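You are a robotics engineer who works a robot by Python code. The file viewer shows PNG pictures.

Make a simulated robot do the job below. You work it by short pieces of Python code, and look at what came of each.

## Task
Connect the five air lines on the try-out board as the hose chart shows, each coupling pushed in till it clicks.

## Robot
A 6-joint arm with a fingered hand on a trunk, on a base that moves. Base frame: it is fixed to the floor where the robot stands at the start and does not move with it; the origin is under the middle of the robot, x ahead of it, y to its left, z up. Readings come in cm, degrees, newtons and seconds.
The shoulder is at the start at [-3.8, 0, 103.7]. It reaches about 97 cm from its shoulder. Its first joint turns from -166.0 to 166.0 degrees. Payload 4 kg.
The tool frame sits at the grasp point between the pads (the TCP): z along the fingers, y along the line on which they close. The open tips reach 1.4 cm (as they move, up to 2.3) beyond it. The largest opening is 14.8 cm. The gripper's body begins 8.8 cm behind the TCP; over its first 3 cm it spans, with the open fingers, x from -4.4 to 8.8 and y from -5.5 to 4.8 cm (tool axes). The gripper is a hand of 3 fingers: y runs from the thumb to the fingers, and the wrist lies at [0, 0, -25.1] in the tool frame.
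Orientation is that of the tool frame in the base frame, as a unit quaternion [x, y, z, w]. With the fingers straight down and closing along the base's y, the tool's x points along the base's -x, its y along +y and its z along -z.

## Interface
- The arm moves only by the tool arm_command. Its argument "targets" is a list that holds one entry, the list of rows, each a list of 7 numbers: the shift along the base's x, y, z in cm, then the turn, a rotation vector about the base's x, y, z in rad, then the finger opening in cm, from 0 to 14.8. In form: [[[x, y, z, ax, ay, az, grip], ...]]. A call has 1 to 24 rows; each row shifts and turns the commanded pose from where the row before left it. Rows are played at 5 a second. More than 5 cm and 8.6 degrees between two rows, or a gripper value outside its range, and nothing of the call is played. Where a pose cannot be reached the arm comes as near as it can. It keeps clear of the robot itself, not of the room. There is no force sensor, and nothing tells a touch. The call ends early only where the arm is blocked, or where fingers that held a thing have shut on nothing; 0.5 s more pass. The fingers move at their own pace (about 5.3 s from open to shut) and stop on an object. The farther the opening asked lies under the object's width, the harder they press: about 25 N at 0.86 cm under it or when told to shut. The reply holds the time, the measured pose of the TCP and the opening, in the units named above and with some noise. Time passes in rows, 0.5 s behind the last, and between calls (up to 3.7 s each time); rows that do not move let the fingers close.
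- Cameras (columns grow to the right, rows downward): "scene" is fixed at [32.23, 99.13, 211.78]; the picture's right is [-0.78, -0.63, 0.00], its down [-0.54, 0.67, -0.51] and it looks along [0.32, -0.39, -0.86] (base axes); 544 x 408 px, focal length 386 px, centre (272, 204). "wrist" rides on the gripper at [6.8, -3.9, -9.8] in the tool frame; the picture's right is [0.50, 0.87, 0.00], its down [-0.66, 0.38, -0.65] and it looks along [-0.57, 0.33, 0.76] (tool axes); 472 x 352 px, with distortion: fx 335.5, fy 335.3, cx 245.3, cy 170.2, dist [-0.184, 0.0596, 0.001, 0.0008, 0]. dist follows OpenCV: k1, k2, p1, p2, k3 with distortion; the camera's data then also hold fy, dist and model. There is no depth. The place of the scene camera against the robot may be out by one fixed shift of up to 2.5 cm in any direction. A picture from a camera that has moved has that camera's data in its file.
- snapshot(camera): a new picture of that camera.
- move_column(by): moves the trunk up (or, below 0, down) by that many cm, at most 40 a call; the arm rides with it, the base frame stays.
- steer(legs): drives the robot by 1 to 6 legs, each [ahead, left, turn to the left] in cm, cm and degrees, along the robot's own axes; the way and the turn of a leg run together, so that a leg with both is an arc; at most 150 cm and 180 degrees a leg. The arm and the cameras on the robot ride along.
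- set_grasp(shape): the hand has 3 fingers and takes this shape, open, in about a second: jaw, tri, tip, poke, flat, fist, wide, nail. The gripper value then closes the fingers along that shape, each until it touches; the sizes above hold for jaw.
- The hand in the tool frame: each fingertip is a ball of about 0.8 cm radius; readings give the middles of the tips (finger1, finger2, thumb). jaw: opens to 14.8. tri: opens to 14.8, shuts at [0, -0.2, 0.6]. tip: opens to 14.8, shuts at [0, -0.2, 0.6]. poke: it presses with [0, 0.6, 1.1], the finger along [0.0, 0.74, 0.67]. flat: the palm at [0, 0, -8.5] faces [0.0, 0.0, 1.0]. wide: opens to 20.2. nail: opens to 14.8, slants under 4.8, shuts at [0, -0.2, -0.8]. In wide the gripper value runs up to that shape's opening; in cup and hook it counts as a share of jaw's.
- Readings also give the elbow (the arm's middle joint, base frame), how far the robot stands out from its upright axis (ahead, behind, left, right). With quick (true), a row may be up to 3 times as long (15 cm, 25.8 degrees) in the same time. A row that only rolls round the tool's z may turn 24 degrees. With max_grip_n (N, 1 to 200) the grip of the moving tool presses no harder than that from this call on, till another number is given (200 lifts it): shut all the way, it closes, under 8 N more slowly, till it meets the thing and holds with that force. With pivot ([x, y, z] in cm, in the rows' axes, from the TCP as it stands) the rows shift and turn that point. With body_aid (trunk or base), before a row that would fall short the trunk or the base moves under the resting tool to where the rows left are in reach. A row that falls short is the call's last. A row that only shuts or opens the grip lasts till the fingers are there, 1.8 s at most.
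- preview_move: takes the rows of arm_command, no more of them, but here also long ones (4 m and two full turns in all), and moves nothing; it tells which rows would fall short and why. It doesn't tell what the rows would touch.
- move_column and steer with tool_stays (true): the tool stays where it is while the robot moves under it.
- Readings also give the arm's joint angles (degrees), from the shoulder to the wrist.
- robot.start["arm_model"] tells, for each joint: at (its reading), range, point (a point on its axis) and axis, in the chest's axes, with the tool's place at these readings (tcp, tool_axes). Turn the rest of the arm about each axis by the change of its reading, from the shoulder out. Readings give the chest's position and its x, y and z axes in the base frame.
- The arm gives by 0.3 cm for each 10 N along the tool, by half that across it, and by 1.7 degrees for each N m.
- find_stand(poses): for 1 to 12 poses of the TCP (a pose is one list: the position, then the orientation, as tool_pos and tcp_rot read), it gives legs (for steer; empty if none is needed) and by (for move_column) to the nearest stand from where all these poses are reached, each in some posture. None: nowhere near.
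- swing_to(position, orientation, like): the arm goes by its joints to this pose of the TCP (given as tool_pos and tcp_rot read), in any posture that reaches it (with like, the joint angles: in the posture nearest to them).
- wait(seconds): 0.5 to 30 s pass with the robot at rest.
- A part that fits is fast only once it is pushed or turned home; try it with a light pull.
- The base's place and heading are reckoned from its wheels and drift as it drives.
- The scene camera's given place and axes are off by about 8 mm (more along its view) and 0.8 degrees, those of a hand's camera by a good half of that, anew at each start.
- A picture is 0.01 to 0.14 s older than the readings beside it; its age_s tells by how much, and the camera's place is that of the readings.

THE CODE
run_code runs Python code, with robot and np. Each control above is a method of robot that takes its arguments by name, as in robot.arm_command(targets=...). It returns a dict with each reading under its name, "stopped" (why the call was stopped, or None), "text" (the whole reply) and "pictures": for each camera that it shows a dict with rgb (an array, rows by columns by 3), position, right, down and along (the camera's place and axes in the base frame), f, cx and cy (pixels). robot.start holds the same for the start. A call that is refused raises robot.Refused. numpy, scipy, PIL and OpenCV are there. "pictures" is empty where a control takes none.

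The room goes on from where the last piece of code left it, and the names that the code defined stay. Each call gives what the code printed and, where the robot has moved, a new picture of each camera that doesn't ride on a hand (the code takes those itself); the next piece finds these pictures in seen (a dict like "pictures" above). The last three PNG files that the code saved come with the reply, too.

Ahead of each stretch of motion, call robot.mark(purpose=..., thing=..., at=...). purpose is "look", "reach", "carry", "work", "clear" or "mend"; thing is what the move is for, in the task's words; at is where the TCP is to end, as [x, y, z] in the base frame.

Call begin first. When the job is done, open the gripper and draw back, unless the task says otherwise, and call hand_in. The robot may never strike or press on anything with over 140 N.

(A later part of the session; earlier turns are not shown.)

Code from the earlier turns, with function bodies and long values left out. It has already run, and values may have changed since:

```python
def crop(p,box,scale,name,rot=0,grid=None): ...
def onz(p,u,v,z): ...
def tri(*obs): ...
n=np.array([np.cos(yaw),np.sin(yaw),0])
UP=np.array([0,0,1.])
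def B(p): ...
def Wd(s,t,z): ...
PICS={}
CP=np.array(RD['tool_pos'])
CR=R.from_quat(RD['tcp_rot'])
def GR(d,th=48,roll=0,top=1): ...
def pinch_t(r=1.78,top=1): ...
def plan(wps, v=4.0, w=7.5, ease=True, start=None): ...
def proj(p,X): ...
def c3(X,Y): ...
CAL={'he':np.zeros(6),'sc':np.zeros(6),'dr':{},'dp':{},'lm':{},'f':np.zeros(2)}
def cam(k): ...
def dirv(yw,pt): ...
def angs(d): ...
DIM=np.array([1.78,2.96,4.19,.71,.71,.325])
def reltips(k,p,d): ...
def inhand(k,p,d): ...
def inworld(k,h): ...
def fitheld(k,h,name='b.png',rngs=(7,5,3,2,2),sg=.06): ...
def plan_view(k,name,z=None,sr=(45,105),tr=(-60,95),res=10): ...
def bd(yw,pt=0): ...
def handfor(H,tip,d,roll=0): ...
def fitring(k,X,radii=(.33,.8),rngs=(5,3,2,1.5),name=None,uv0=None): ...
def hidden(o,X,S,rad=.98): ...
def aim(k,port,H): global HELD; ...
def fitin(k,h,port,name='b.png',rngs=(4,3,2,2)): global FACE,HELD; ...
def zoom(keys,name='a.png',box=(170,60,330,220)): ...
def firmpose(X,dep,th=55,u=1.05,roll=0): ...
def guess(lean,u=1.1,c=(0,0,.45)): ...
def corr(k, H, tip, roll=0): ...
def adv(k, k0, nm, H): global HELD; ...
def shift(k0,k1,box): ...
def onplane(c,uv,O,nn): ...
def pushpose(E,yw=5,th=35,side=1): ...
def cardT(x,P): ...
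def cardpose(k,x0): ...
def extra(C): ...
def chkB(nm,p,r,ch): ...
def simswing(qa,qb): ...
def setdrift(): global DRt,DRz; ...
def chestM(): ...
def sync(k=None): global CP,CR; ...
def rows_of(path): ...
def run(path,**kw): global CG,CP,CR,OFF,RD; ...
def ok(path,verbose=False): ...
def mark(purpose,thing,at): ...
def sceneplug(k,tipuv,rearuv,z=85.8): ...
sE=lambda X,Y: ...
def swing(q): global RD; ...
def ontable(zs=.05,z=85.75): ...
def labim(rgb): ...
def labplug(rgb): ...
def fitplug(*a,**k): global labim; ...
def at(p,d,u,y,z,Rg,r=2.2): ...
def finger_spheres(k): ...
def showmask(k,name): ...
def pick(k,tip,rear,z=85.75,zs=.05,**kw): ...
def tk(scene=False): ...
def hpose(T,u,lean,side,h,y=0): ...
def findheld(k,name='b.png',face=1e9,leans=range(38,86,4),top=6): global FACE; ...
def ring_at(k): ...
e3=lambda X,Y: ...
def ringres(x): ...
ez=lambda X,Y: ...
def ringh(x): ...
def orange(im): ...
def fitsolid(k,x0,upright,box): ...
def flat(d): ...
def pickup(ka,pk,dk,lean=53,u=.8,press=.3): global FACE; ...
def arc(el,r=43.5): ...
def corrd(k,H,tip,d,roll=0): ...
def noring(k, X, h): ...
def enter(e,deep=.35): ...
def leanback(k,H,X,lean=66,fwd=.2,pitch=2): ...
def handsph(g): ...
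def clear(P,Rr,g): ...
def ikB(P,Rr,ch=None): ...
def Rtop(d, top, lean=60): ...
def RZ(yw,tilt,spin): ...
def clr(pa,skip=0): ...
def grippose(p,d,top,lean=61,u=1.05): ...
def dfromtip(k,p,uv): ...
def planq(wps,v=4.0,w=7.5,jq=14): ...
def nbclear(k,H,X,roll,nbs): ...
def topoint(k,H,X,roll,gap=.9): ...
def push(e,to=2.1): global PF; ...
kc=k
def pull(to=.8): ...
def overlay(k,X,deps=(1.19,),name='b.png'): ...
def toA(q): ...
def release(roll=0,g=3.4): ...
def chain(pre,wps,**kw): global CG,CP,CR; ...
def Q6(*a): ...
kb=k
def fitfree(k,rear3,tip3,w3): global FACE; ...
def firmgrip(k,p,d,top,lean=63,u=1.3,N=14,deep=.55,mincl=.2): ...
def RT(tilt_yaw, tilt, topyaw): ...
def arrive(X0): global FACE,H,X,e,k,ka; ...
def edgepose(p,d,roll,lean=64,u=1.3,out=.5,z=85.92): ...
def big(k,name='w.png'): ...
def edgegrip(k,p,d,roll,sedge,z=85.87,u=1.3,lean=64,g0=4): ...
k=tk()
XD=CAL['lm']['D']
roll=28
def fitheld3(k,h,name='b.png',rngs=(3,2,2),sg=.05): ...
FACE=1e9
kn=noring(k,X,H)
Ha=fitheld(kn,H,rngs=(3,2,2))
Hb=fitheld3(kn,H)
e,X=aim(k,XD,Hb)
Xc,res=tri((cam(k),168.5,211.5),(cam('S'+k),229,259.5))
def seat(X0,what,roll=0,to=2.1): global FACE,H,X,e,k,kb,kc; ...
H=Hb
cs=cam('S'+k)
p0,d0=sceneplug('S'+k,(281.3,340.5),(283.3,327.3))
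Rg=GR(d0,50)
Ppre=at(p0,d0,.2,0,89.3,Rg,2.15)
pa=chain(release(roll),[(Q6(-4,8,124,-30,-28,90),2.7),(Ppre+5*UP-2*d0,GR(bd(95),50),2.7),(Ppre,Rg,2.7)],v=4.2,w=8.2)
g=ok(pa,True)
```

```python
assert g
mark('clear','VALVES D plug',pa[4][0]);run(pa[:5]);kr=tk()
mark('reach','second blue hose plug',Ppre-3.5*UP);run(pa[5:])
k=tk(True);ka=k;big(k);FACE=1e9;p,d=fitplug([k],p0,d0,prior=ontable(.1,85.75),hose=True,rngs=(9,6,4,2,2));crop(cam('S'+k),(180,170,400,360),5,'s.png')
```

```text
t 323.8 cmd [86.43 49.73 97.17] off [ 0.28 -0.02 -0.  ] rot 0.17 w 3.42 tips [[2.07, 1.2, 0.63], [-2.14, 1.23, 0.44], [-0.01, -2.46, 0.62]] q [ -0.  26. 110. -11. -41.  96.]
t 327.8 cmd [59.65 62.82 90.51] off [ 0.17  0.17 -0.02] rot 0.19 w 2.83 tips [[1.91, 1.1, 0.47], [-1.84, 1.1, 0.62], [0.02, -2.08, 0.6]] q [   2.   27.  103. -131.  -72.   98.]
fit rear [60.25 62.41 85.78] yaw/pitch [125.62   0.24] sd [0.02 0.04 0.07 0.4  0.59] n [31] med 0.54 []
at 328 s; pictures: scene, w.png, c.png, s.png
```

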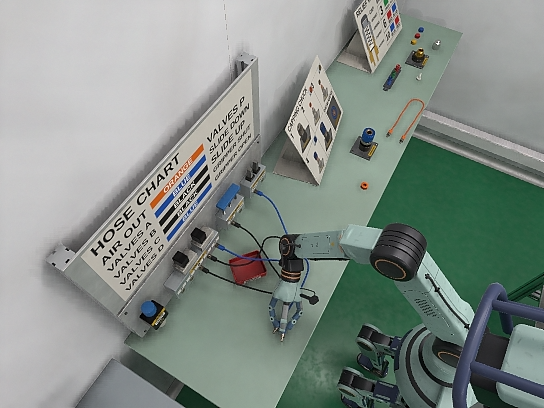

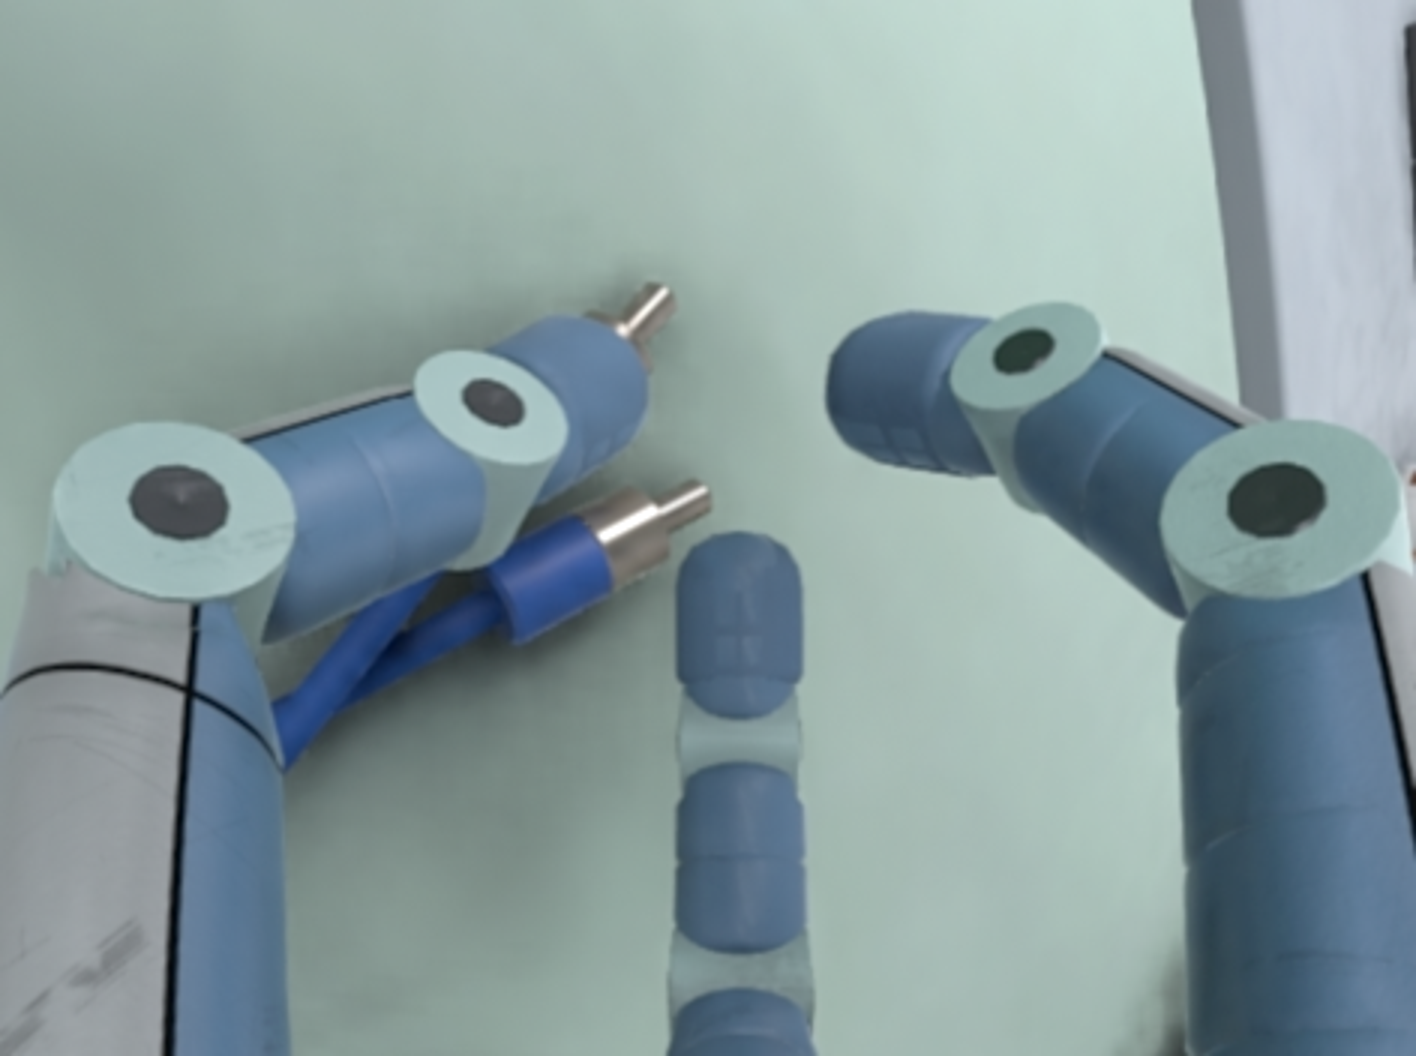

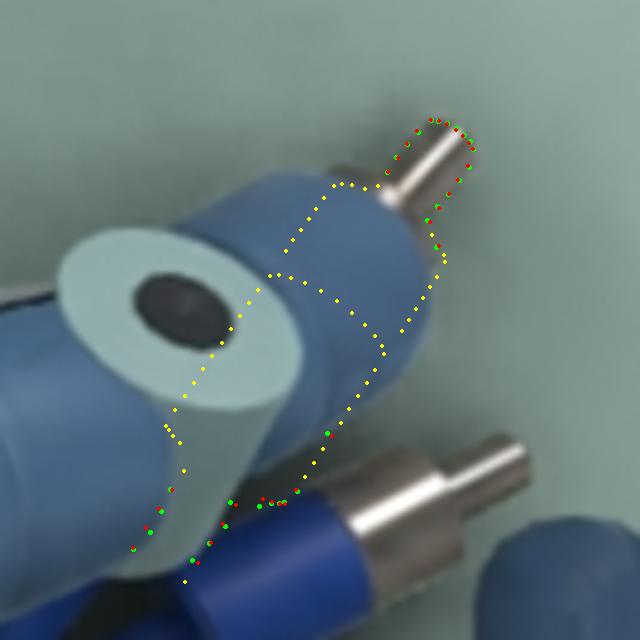

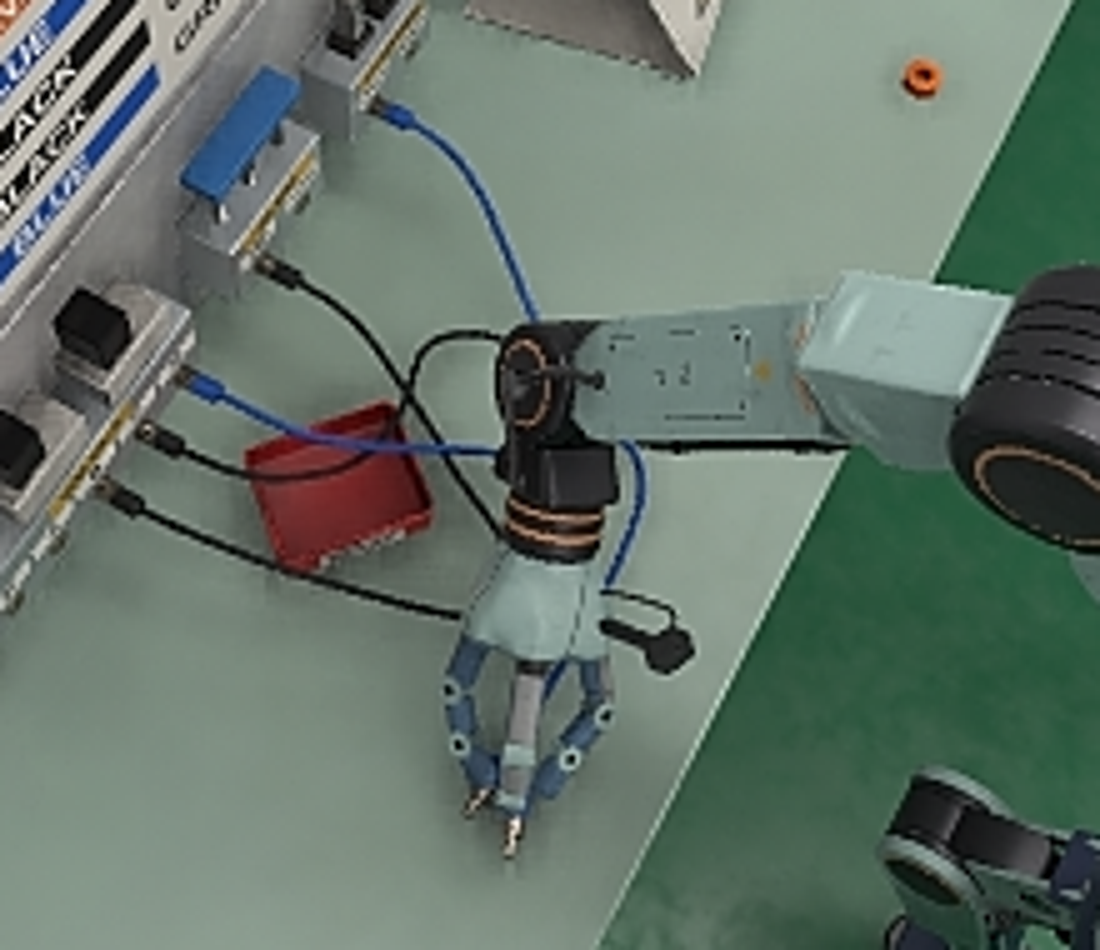

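```python
pO,dO=pick(k,(703,493),(503,605),name=None,hose=True)
d=d0;p=Wd(58.39,66.17,85.78)-4.19*d;lf=np.cross(UP,d);print([np.linalg.norm(np.cross(p+u*d-pO,dO)).round(2) for u in(.8,1.5,2.3)])
Rg=GR(d,50);off=(cam(k)['P']-CP)*[1,1,0]
pa=plan([(at(p,d,2.3,.25,87.3,Rg,2.15)-off,Rg,2.7),(at(p,d,2.2,.25,86.2,Rg,2.15)-off,Rg,2.7),(at(p,d,.9,.1,86.08,Rg,2.15)-off,Rg,2.7)],v=1.1,w=5);assert ok(pa);run(pa)
k=tk();kb=k;p,d=fitplug([k],p,d,prior=ontable(.06,85.78),hose=True,rngs=(5,3,2,2));reltips(k,p,d);zoom([k],box=(130,60,330,260))
```

```text
fit rear [61.6  61.33 85.66] yaw/pitch [95.1   3.74] sd [0.03 0.03 0.06 0.29 0.6 ] n [86] med 0.45 []
[np.float64(2.19), np.float64(2.48), np.float64(2.8)]
q min [   0.   27.  103. -131.  -72.   95.] max [   2.   30.  106. -129.  -67.   98.] maxstep 1.0
t 329.6 cmd [59.11 63.07 87.29] off [0.15 0.19 0.27] rot 0.56 w 2.78 tips [[1.91, 1.1, 0.47], [-1.14, 1.42, 0.38], [0.02, -2.08, 0.6]] q [   2.   30.  104. -129.  -69.   95.]
fit rear [59.79 62.21 85.84] yaw/pitch [118.77  -2.79] sd [0.02 0.03 0.04 0.29 0.4 ] n [78] med 0.47 []
tips rel. plug (along,left,up) [[2.77, 0.17, 3.25], [1.2, -1.65, 1.34], [0.92, 1.95, 0.58]]
at 330 s; pictures: scene, c.png, a.png
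```

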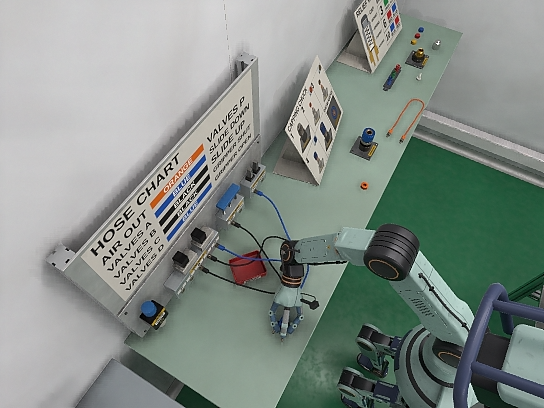

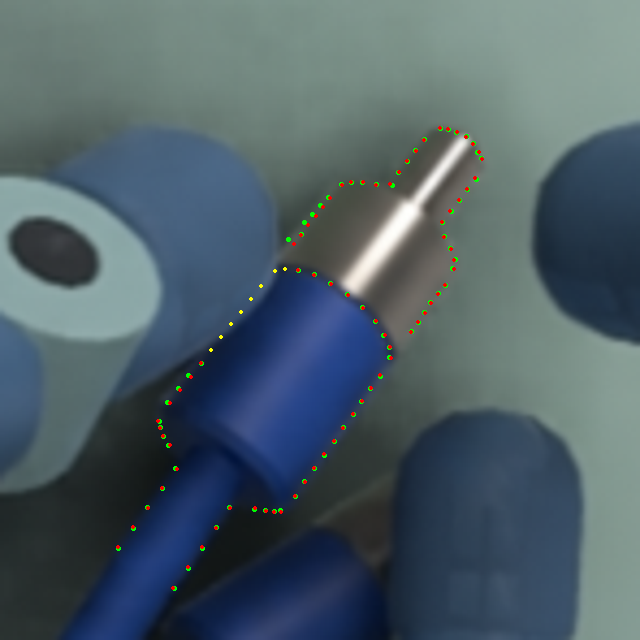

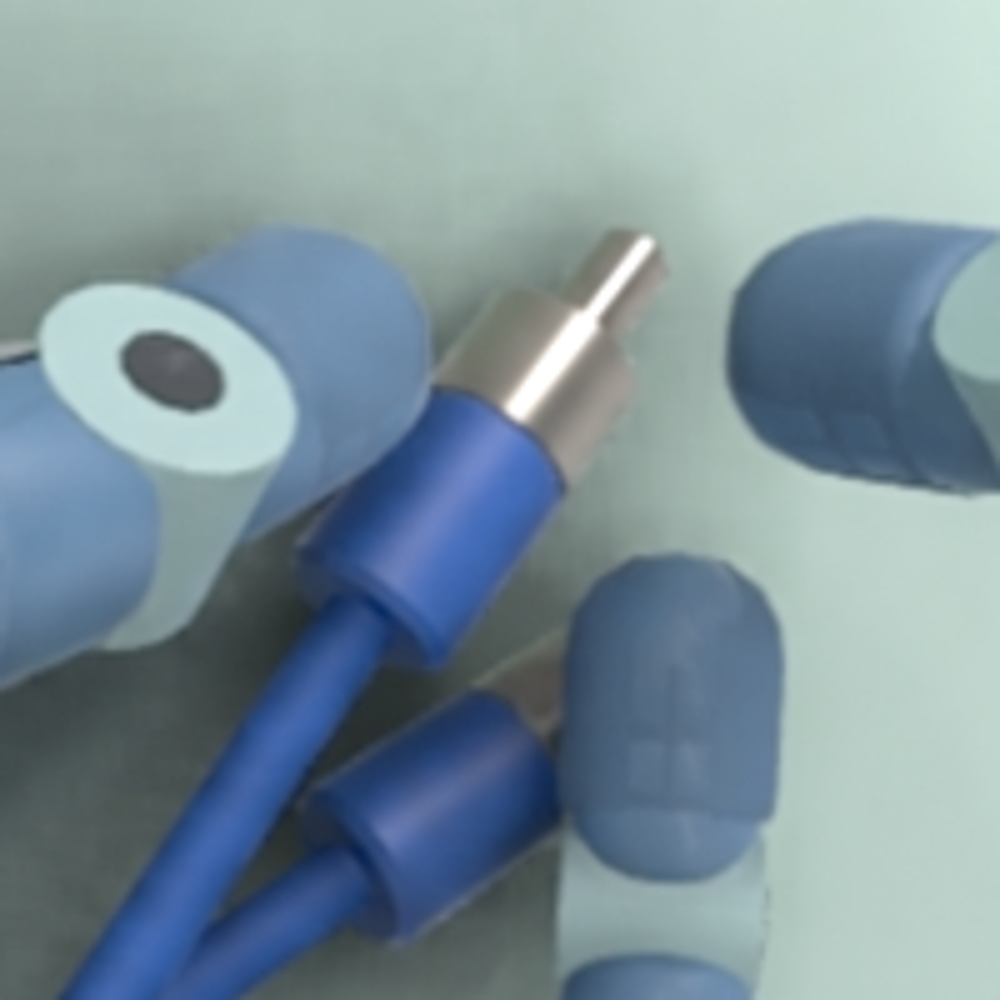

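```python
d=flat(d);lf=np.cross(UP,d);mark('work','second blue hose plug, rolled to the edge',CP+4.4*lf)
pa=plan([(CP+1.0*lf+.5*d+.1*UP,CR,None),(CP+4.4*lf+.3*d+.1*UP,CR,None)],v=.8,w=5);assert ok(pa);run(pa)
k=tk(True);big(k);crop(cam('S'+k),(240,250,340,370),8,'s.png',grid=10)
```

```text
q min [   1.   26.  104. -129.  -69.   90.] max [   3.   30.  113. -129.  -66.   95.] maxstep 2.0
t 331.7 cmd [54.86 61.89 87.39] off [0.34 0.16 0.19] rot 0.63 w 2.93 tips [[1.91, 1.1, 0.47], [-2.43, 0.61, 0.59], [0.02, -2.08, 0.6]] q [   3.   26.  113. -128.  -66.   90.]
at 332 s; pictures: scene, w.png, s.png
```

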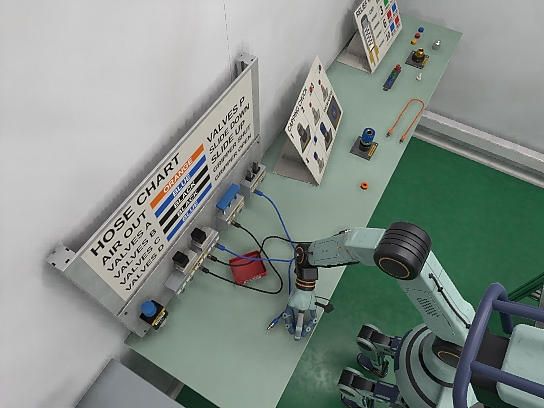

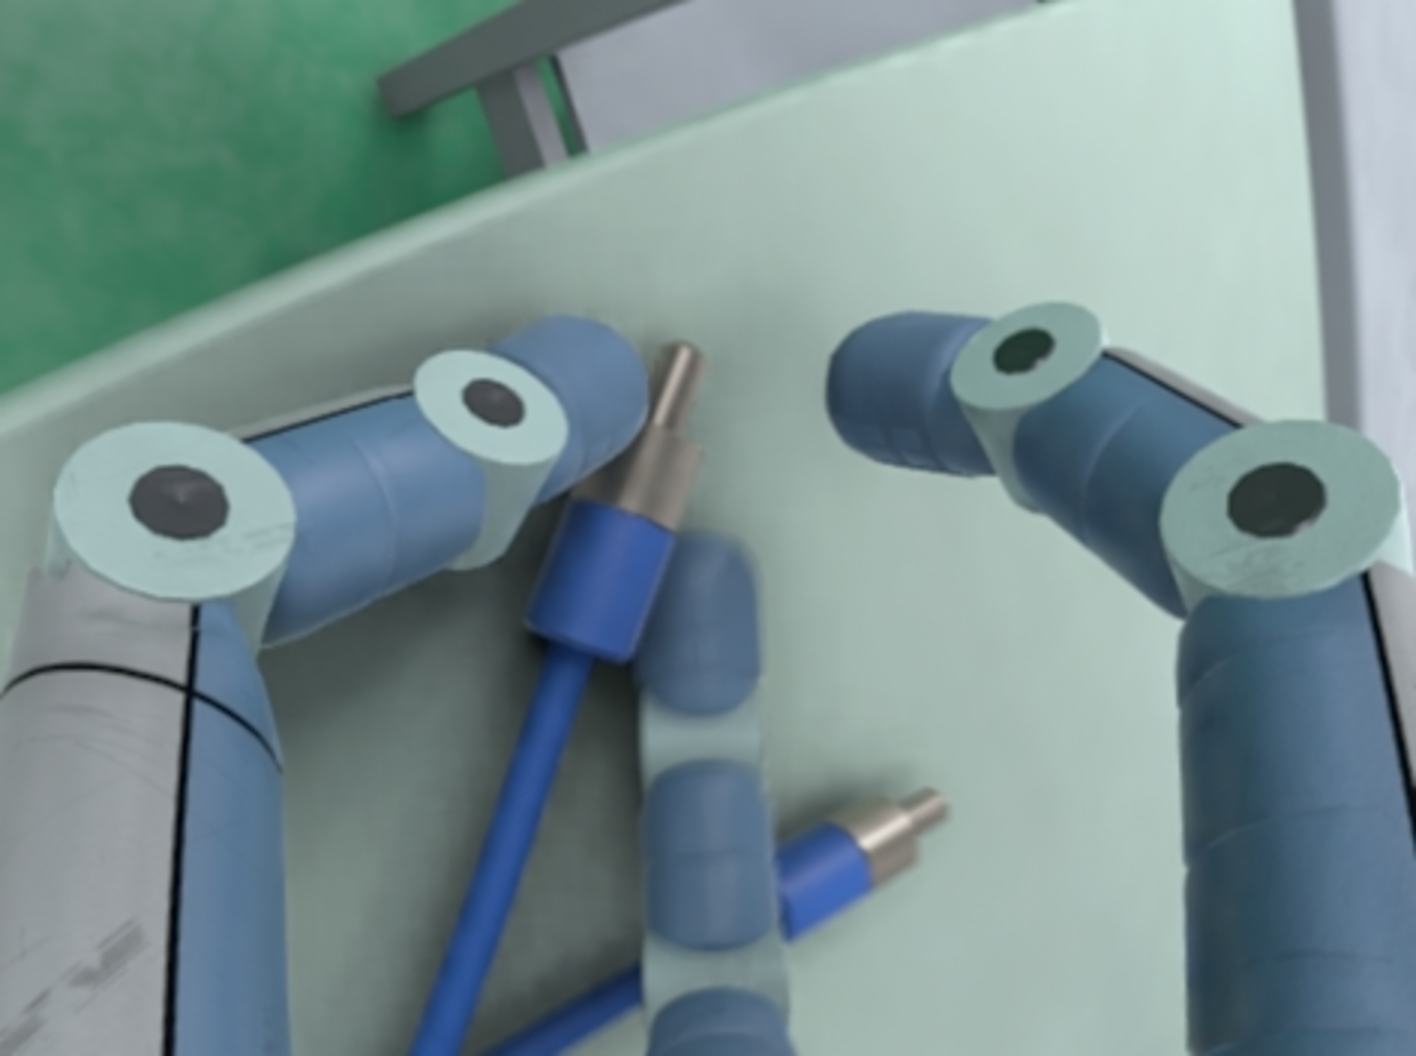

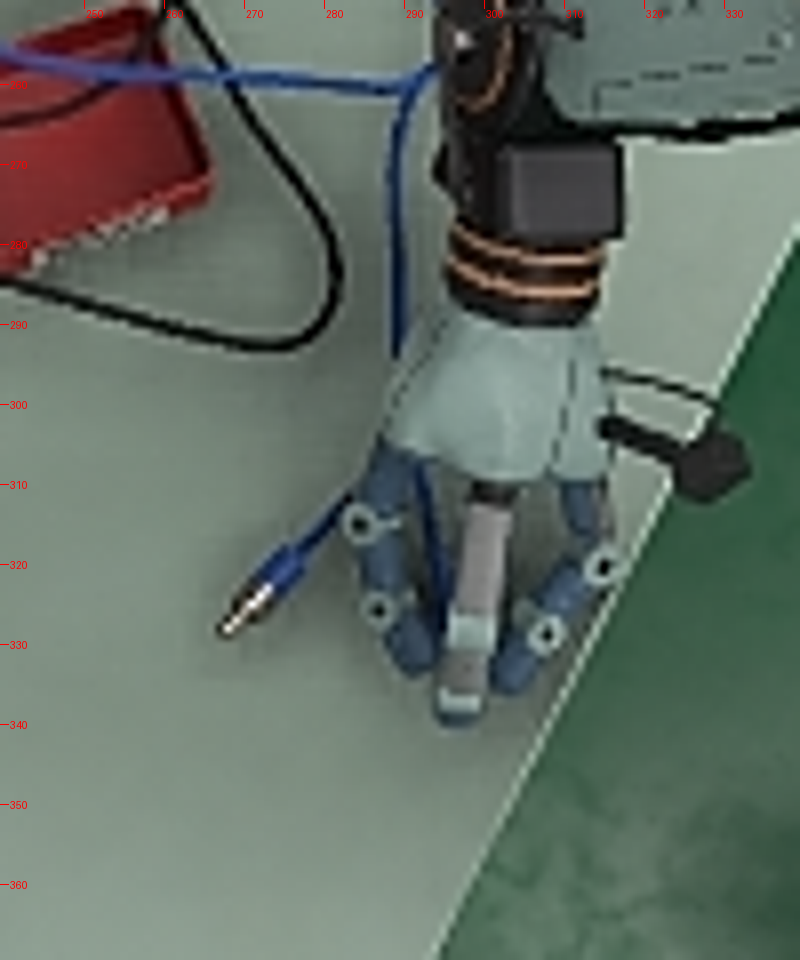

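```python
k=tk();p,d=pick(k,(686,352),(577,640),z=85.8,zs=.15,hose=True);reltips(k,p,d);c=cam(k);print(B(c['P']+c['Rt'].apply(PICS[k]['rd']['fingertips'][1])),B(c['P']+c['Rt'].apply(PICS[k]['rd']['fingertips'][2])))
for uv in[(10,400),(300,265),(600,152),(900,52)]: print(B(onz(c,*c3(*uv),84.9)))
```

```text
fit rear [56.62 60.02 85.93] yaw/pitch [139.59  -0.59] sd [0.01 0.03 0.04 0.38 0.49] n [73] med 0.37 []
tips rel. plug (along,left,up) [[4.1, -0.88, 3.06], [1.18, -1.65, -0.1], [2.92, 1.5, 0.47]]
[57.11 61.99 85.82] [53.59 61.28 86.38]
[51.03 55.79 84.9 ]
[51.   59.15 84.9 ]
[51.1 63.6 84.9]
[51.22 70.44 84.9 ]
at 332 s; pictures: c.png
```

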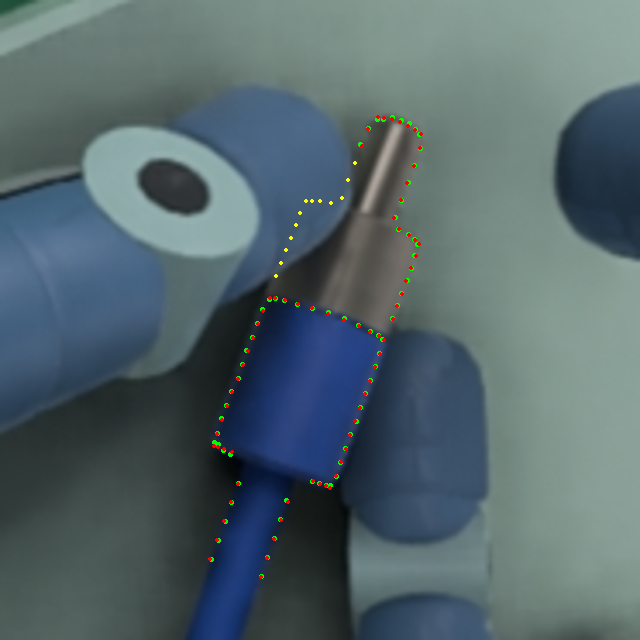

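```python
def pinchnear(k,p,d,lean=52,u=.9,z=85.78):
    global FACE
    FACE=1e9;d=flat(d);Rg=GR(d,lean);off=.5*(cam(k)['P']-CP)*[1,1,0]
    P1=at(p,d,u,0,z+.35,Rg,2.15)-off
    pa=plan([(P1,Rg,2.7)],v=1.2,w=6);assert ok(pa);run(pa)
    kb=tk();p,d=fitplug([kb],p,d,prior=ontable(.06,z),hose=True,rngs=(8,5,3,2,2));reltips(kb,p,d);d=flat(d)
    c=cam(kb);e=p+u*d-c['P']-c['Rt'].apply(pinch_t(2.05));print('to go',e@d,e@np.cross(UP,d),e[2]);assert np.linalg.norm(e)<.9
    P1=CP+e
    run([(P1+.2*UP,CR,2.7),(P1-.05*UP,CR,1.3)]+[(P1-.3*UP,CR,1.3)]*3,max_grip_n=5)
    run([(P1+.3*UP,CR,1.3),(P1+.7*UP,CR,1.3)])
    k=tk();H=findheld(k);zoom([kb,k]);return k,H
mark('reach','second blue hose plug',p+d);k,H=pinchnear(k,p,d)
```

```text
q min [   1.   26.   98. -143.  -80.   88.] max [   3.   34.  113. -128.  -66.   90.] maxstep 4.0
t 333.9 cmd [55.73 60.76 87.35] off [ 0.3   0.12 -0.  ] rot 0.33 w 2.79 tips [[1.91, 1.1, 0.47], [-1.97, 1.16, 0.51], [0.02, -2.08, 0.6]] q [   1.   34.   97. -143.  -81.   88.]
fit rear [56.72 60.1  85.76] yaw/pitch [138.71  -0.52] sd [0.01 0.03 0.03 0.24 0.34] n [78] med 0.1 []
tips rel. plug (along,left,up) [[2.68, 0.08, 3.13], [0.74, -1.94, 0.45], [0.81, 1.86, 0.49]]
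to go 0.06018098327008557 -0.05155630727637978 -0.47411119699385407
t 335.2 cmd [55.74 60.84 86.57] off [0.23 0.08 0.23] rot 0.33 w 1.71 tips [[0.85, 0.54, 0.3], [-1.2, 0.88, 0.58], [-0.02, -1.43, 0.52]] q [   1.   35.   97. -143.  -80.   88.]
t 336.0 cmd [55.74 60.84 87.57] off [ 0.19  0.18 -0.02] rot 0.23 w 1.73 tips [[1.08, 0.55, 0.35], [-1.24, 0.78, 0.49], [0.0, -1.55, 0.61]] q [   1.   34.   97. -143.  -81.   88.]
search [ 1.13 50.62 -1.28 -0.2   0.04] 1.130601776021592
fit rear [56.58 60.11 86.35] yaw/pitch [137.49   1.39] sd [0.01 0.04 0.04 0.37 0.41] n [48] med 0.19 []
tips rel. plug (along,left,up) [[2.16, 0.05, 1.89], [1.12, -1.35, 0.33], [1.06, 1.29, 0.19]]
in hand [-1.36 -0.89 -0.13] [0.53 0.35 0.77] tip [0.86 0.56 3.12] lean 50.8 side -2.1
at 336 s; pictures: scene, c.png, b.png, a.png
```

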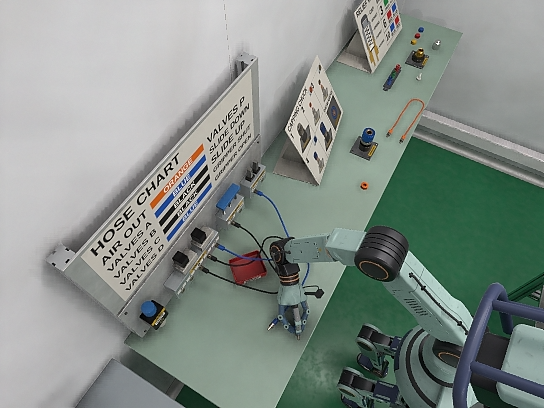

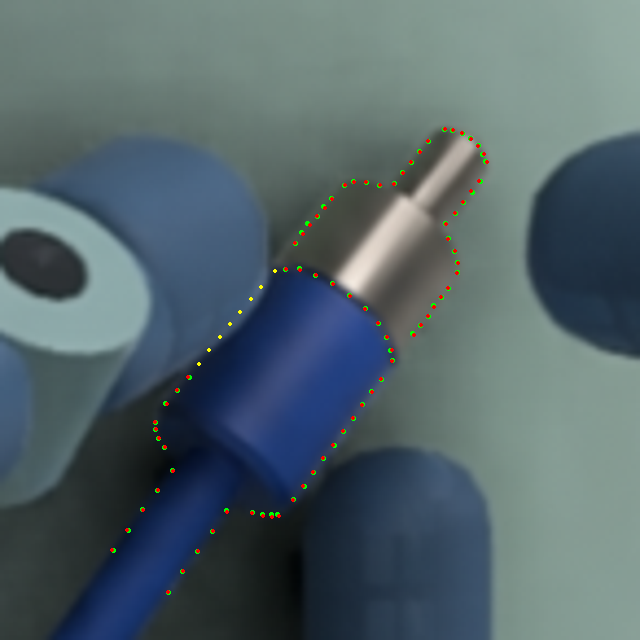

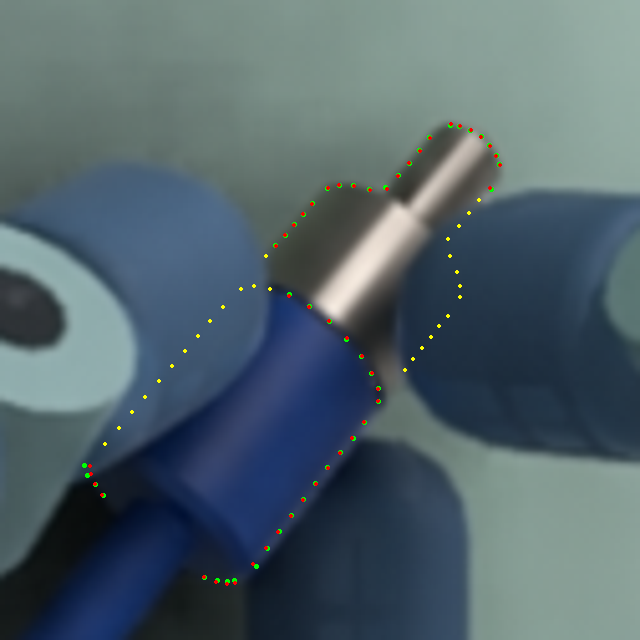

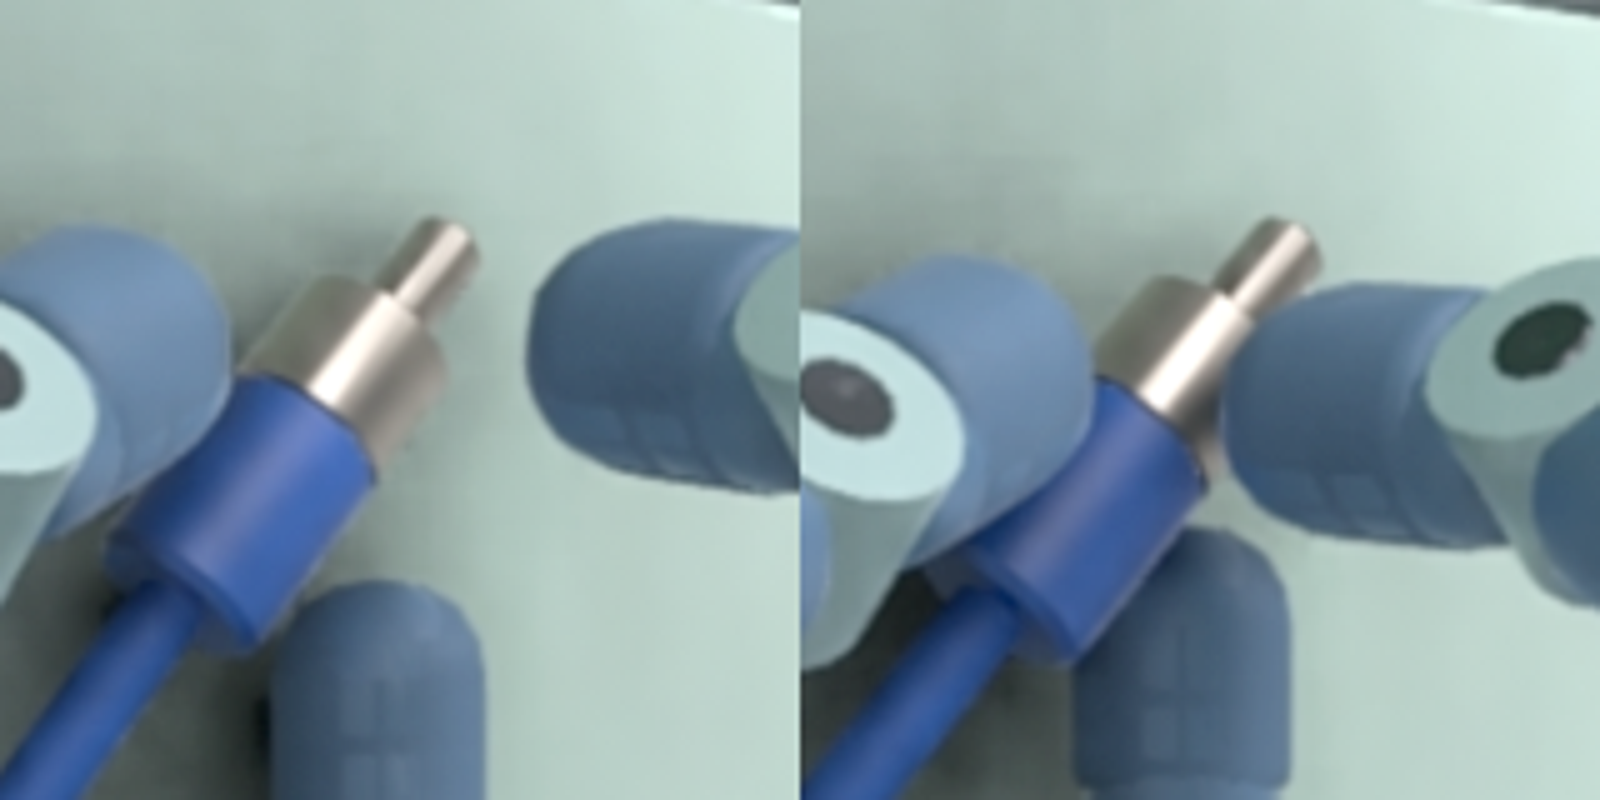

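```python
def holdpose(H,p,d,roll): return handfor(H,p+DIM[2]*d,d,roll)
def laydown(k,H,mid,p1,d1,roll):
    global FACE
    off=.7*(cam(k)['P']-CP)*[1,1,0];w=[]
    for pp,dd,ro in mid+[(p1+.5*UP-1.5*d1,d1,.3*roll),(p1,d1,.55*roll)]:
        P,Rr=holdpose(H,pp,dd,ro);w.append((P-off,Rr,None))
    pa=plan(w,v=1.8,w=5);P,Rr,_=pa[-1];Pg,Rg=edgepose(p1,d1,roll,64,1.3,.3,85.95);Pg=Pg-off
    pa+=[(P,Rr,2.6)]+plan([(Pg,Rg,3.8)],v=.6,w=6,start=(P,Rr,2.6));assert ok(pa);clr(pa);run(pa)
    k=tk(True);FACE=1e9;big(k);return k
p1=Wd(51.8,69,85.82);d1=bd(109)
mark('carry','second blue hose plug to the bench edge',p1+d1)
k=laydown(k,H,[(Wd(54,63.5,86.6),bd(120),0)],p1,d1,-28)
p,d=fitplug([k],p1,d1,prior=lambda p,d:[(p[2]-85.75)/.2,d[2]/.1],hose=True,rngs=(9,6,4,2,2));reltips(k,p,d);crop(cam('S'+k),(220,220,360,400),6,'s.png',grid=10)
```

```text
q min [  -6.   21.   97. -143.  -81.   41.] max [   1.   34.  128. -100.  -55.   89.] maxstep 7.0
clearance (0.1, 'bench', 12)
t 340.1 cmd [50.99 69.59 86.17] off [0.26 0.19 0.02] rot 0.21 w 3.8 tips [[2.27, 1.46, 0.68], [-2.36, 1.3, 0.6], [-0.01, -2.65, 0.66]] q [  -0.   31.  127. -100.  -69.   41.]
fit rear [52.22 69.27 85.7 ] yaw/pitch [125.53   1.12] sd [0.05 0.07 0.03 1.28 0.51] n [59] med 0.53 []
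tips rel. plug (along,left,up) [[2.8, 1.31, 2.39], [0.45, -2.06, 0.25], [1.01, 1.97, -1.91]]
at 340 s; pictures: scene, w.png, c.png, s.png
```

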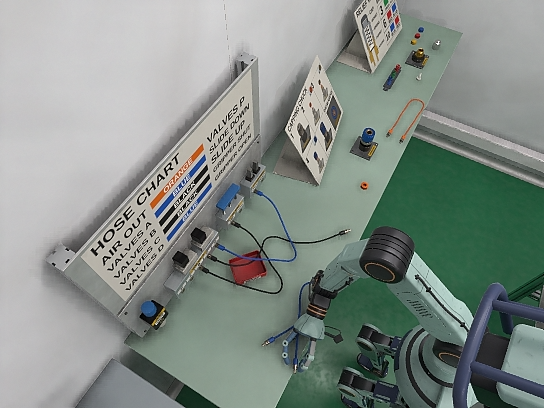

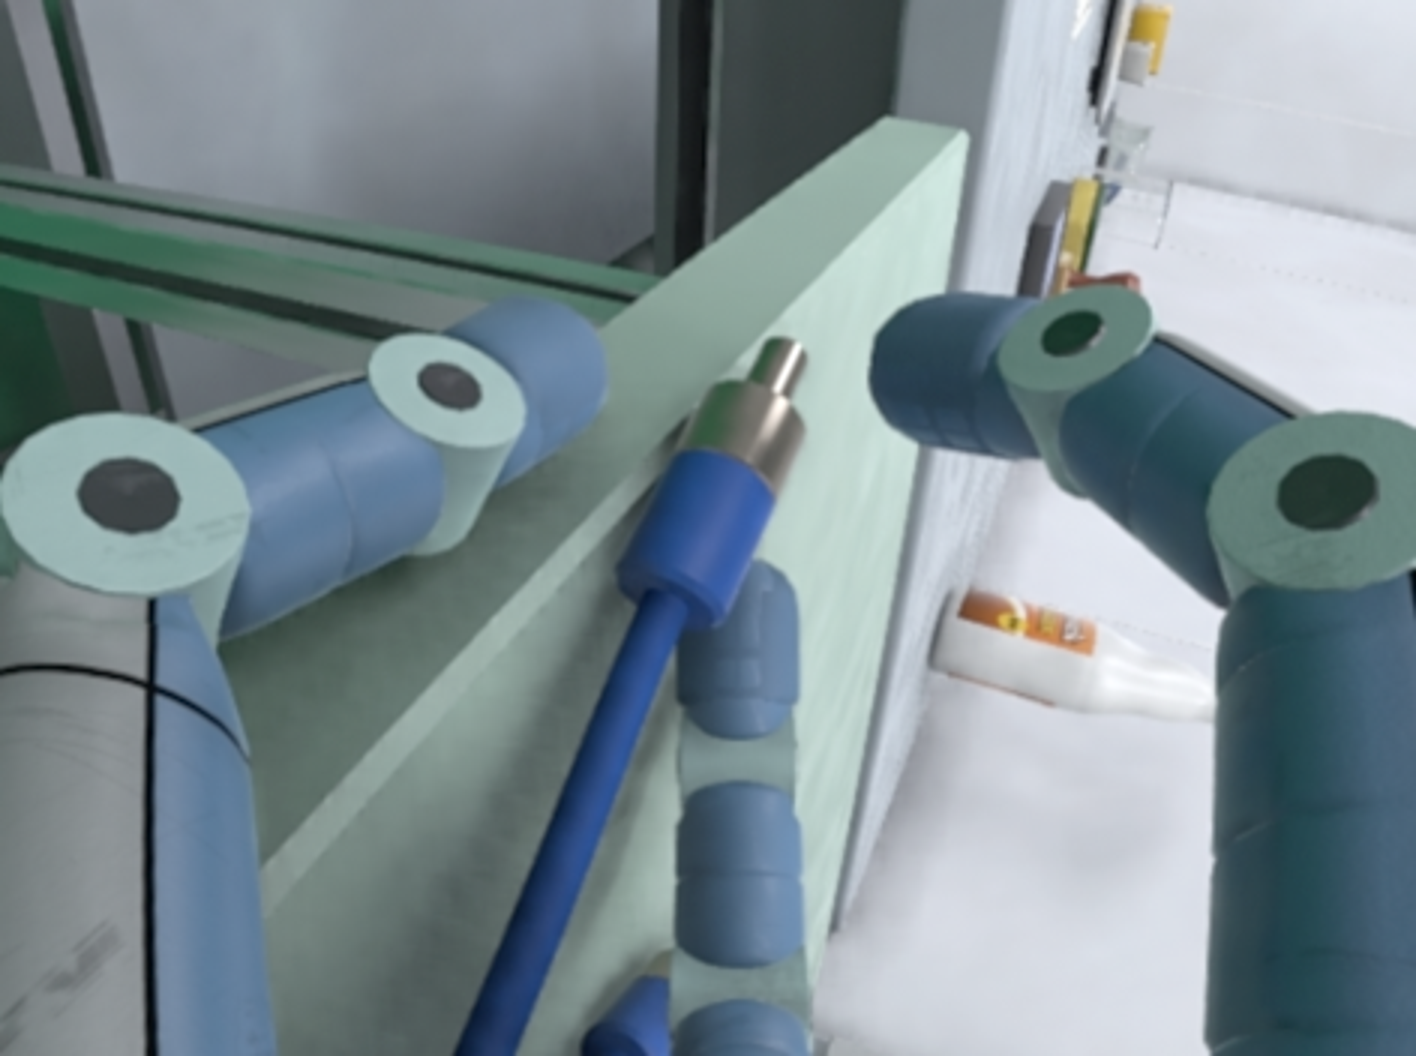

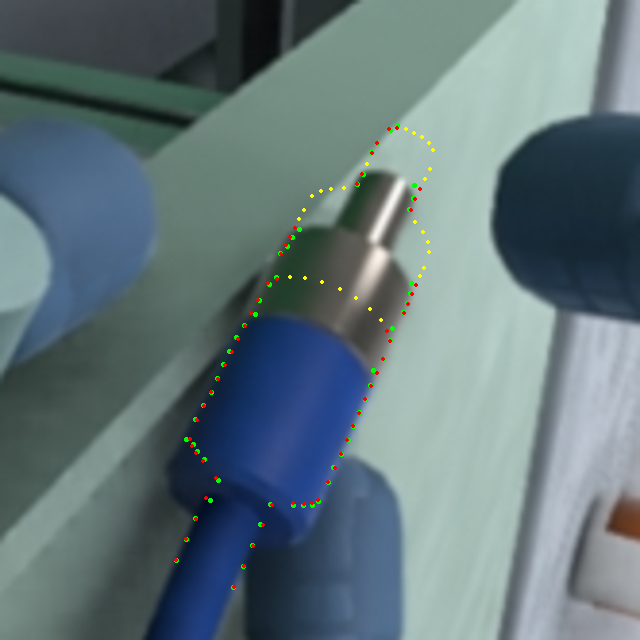

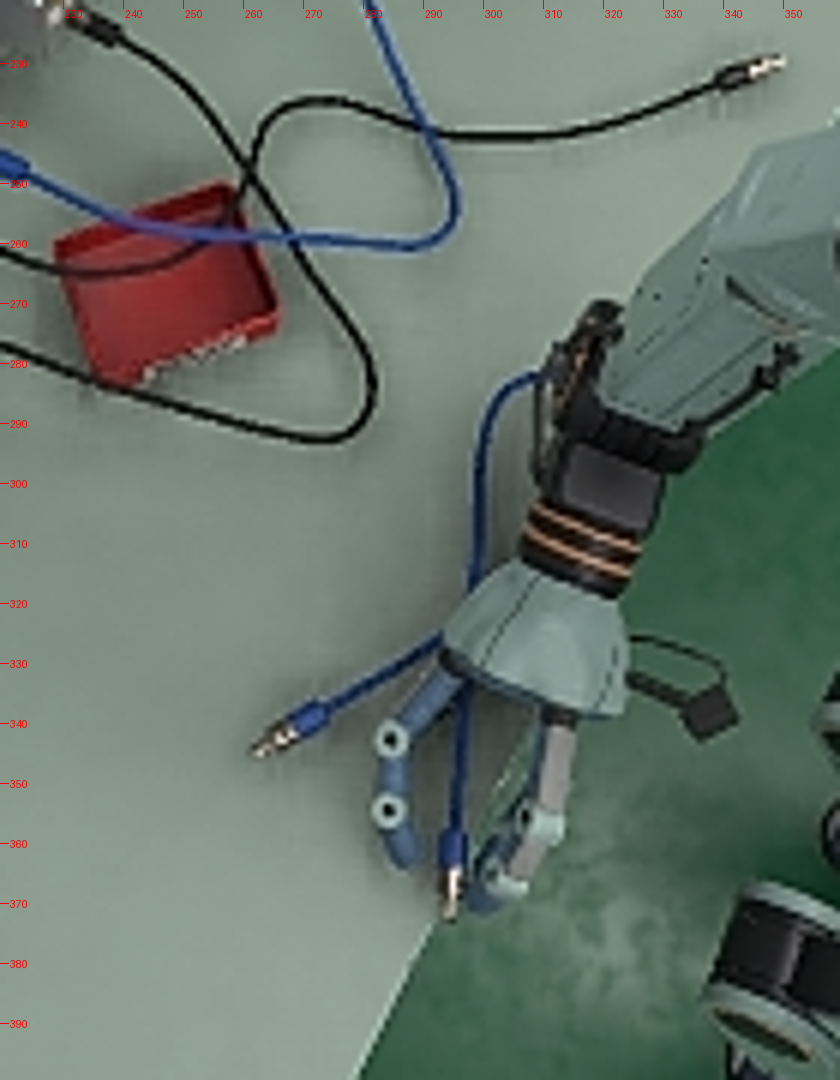

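```python
p,d=fitfree(k,(670,593),(786,345),118);reltips(k,p,d);c=cam(k)
for uv in[(270,915),(560,588)]: print(B(onz(c,*c3(*uv),p[2]-.7)))
print(B(p+1.3*d),[B(c['P']+c['Rt'].apply(t)).round(2) for t in PICS[k]['rd']['fingertips']]);print(proj(cam('S'+k),p),proj(cam('S'+k),p+4.19*d))
```

```text
fit rear [52.33 68.72 85.73] yaw/pitch [121.24  -0.46] sd [0.03 0.04 0.02 0.43 0.19] n [86] med 0.46 []
[-0.37  0.93 -0.01]
tips rel. plug (along,left,up) [[3.17, 1.41, 2.43], [1.13, -2.12, 0.23], [1.45, 1.94, -1.91]]
[51.35 62.84 85.03]
[51.42 67.41 85.03]
[51.85 69.93 85.72] [array([49.83, 71.16, 88.14]), array([53.87, 70.57, 85.95]), array([50.  , 69.33, 83.81])]
[295.08 358.08] [293.74 372.89]
at 340 s; pictures: c.png
```

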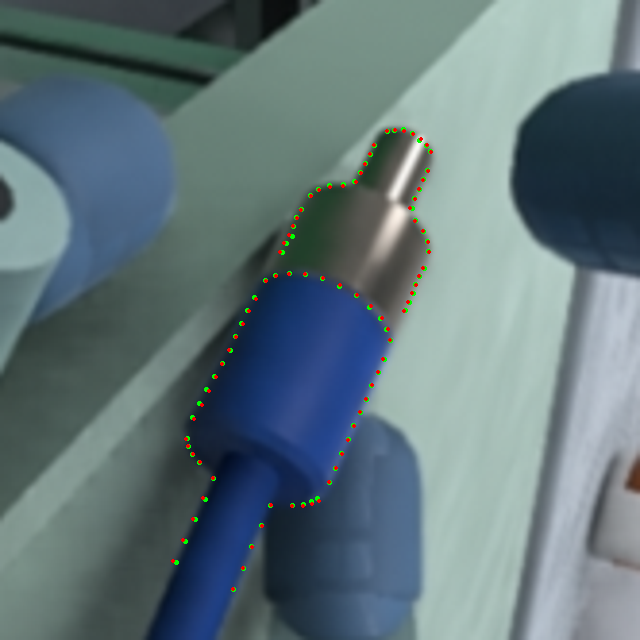

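```python
def edgeclose(k,p,d,roll,sedge,u=1.4,lean=64):
    c=cam(k);d=flat(d);lf=np.cross(UP,d);Q=p+u*d;Q=Q+lf*min(sedge-.3-Q@n,0)/(lf@n);Q[2]=max(p[2],85.7)+.17;Rg=GR(d,lean,roll);Pg=Q-Rg.apply([0,0,.57])-(c['P']-CP);print('move',B(Pg-CP))
    pa=plan([(Pg,Rg,2.8)],v=.4,w=4,ease=False);assert ok(pa);run(pa+[(Pg,Rg,2.3),(Pg,Rg,.8),(Pg,Rg,.8)],max_grip_n=14)
mark('reach','second blue hose plug',CP);edgeclose(k,p,d,-28,51.15)
k=tk();H=findheld(k,leans=range(58,86,4));zoom([k])
```

```text
move [-0.32 -0.63 -0.08]
q min [  -0.   31.  126. -104.  -70.   41.] max [   1.   32.  127. -100.  -69.   42.] maxstep 2.0
t 342.2 cmd [50.67 68.96 86.09] off [0.21 0.15 0.09] rot 0.19 w 1.36 tips [[1.08, 0.54, 0.47], [-1.24, 0.84, 0.53], [-0.04, -1.41, 0.6]] q [   0.   32.  126. -104.  -70.   42.]
search [ 1.35 66.95  3.66  0.43  0.02] 1.1487936436289257
fit rear [51.54 68.16 85.85] yaw/pitch [121.83  -3.73] sd [0.03 0.05 0.02 0.5  0.2 ] n [47] med 0.12 []
tips rel. plug (along,left,up) [[1.99, 0.73, 1.17], [1.27, -1.31, 0.29], [1.41, 0.89, -1.0]]
in hand [-0.78 -0.32 -0.83] [0.36 0.16 0.92] tip [0.72 0.34 3.03] lean 67.0 side 2.4
at 343 s; pictures: scene, b.png, a.png
```

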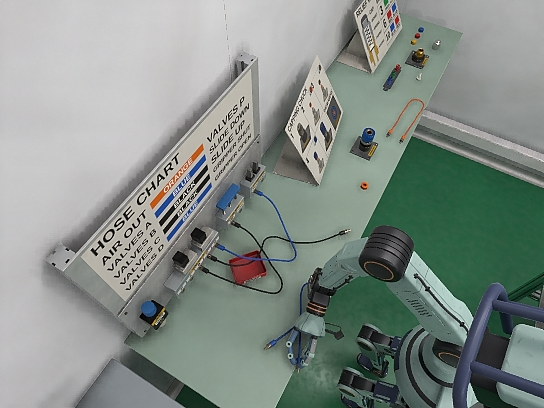

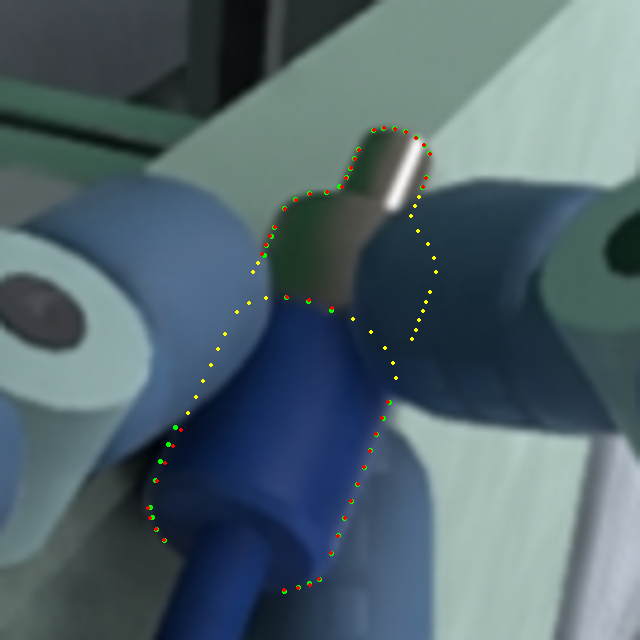

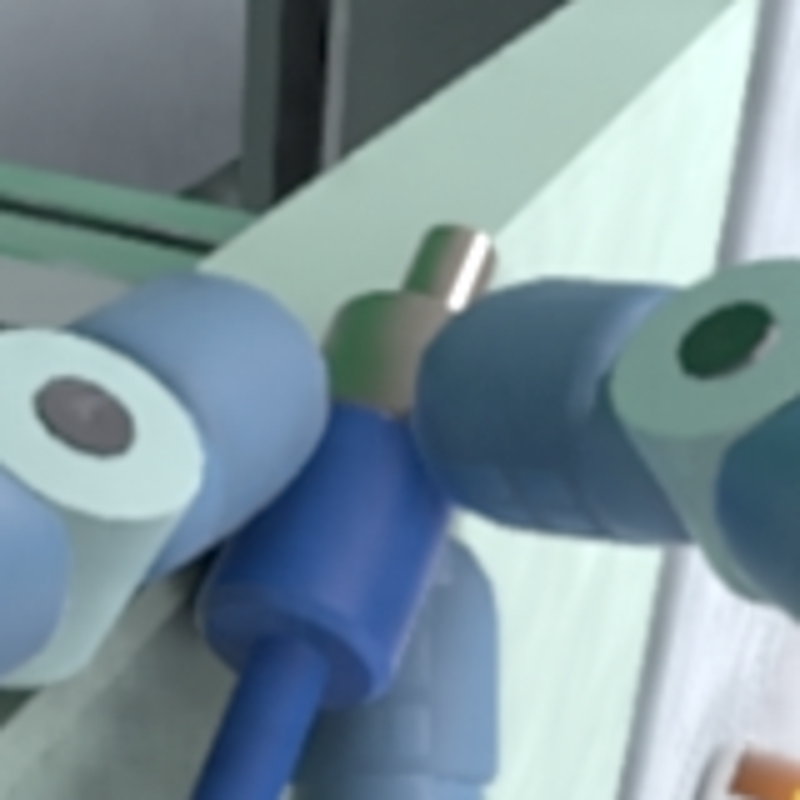

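```python
XA=CAL['lm']['A'];LE=68
wps=[(CP+2.5*UP-.4*n,CR,None),(Wd(54,69,102),GR(bd(105,18),LE,-15),None),(Wd(57,70,122),GR(bd(96,34),LE,0),None),(Wd(55,74,136),GR(bd(95,38),LE,0),None),(Wd(50,78,139.5),GR(bd(95,36),LE,0),None),(Wd(45.5,81,139),GR(bd(95,34),LE,0),None)]
pa=plan(wps,v=2.8,w=6);print(len(pa));g=ok(pa);clr(pa,2);assert g
mark('carry','second blue hose to VALVES A',XA-3*n);run(pa)
k=tk(True);FACE=1e9;H=fitheld3(k,H,rngs=(4,3,2,2));crop(cam('S'+k),(200,220,420,408),5,'s.png',grid=20)
```

```text
25
q min [ -21.  -16.  107. -106. -104.   42.] max [  3.  32. 127. -76. -70. 129.] maxstep 5.0
clearance (3.8, 'bench', 2)
t 345.8 cmd [ 56.88  69.74 118.89] off [0.22 0.17 0.2 ] rot 0.31 w 1.44 tips [[1.13, 0.49, 0.5], [-1.15, 0.61, 0.52], [-0.07, -1.4, 0.45]] q [   2.   12.  113.  -89. -103.  102.]
t 348.8 cmd [ 45.5  81.  139. ] off [0.13 0.15 0.17] rot 0.28 w 1.44 tips [[1.13, 0.49, 0.5], [-1.32, 0.62, 0.48], [-0.07, -1.4, 0.45]] q [-21. -16. 114. -77. -78. 128.]
fit rear [ 45.77  80.44 138.16] yaw/pitch [105.45  33.81] sd [0.02 0.04 0.01 0.41 0.34] n [44] med 0.48 []
tips rel. plug (along,left,up) [[2.04, 0.17, 1.39], [1.24, -1.18, -0.49], [1.28, 1.19, -0.45]]
in hand [-0.73 -0.38 -0.88] [0.33 0.17 0.93] tip [0.64 0.35 3.01]
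at 350 s; pictures: scene, b.png, s.png
```

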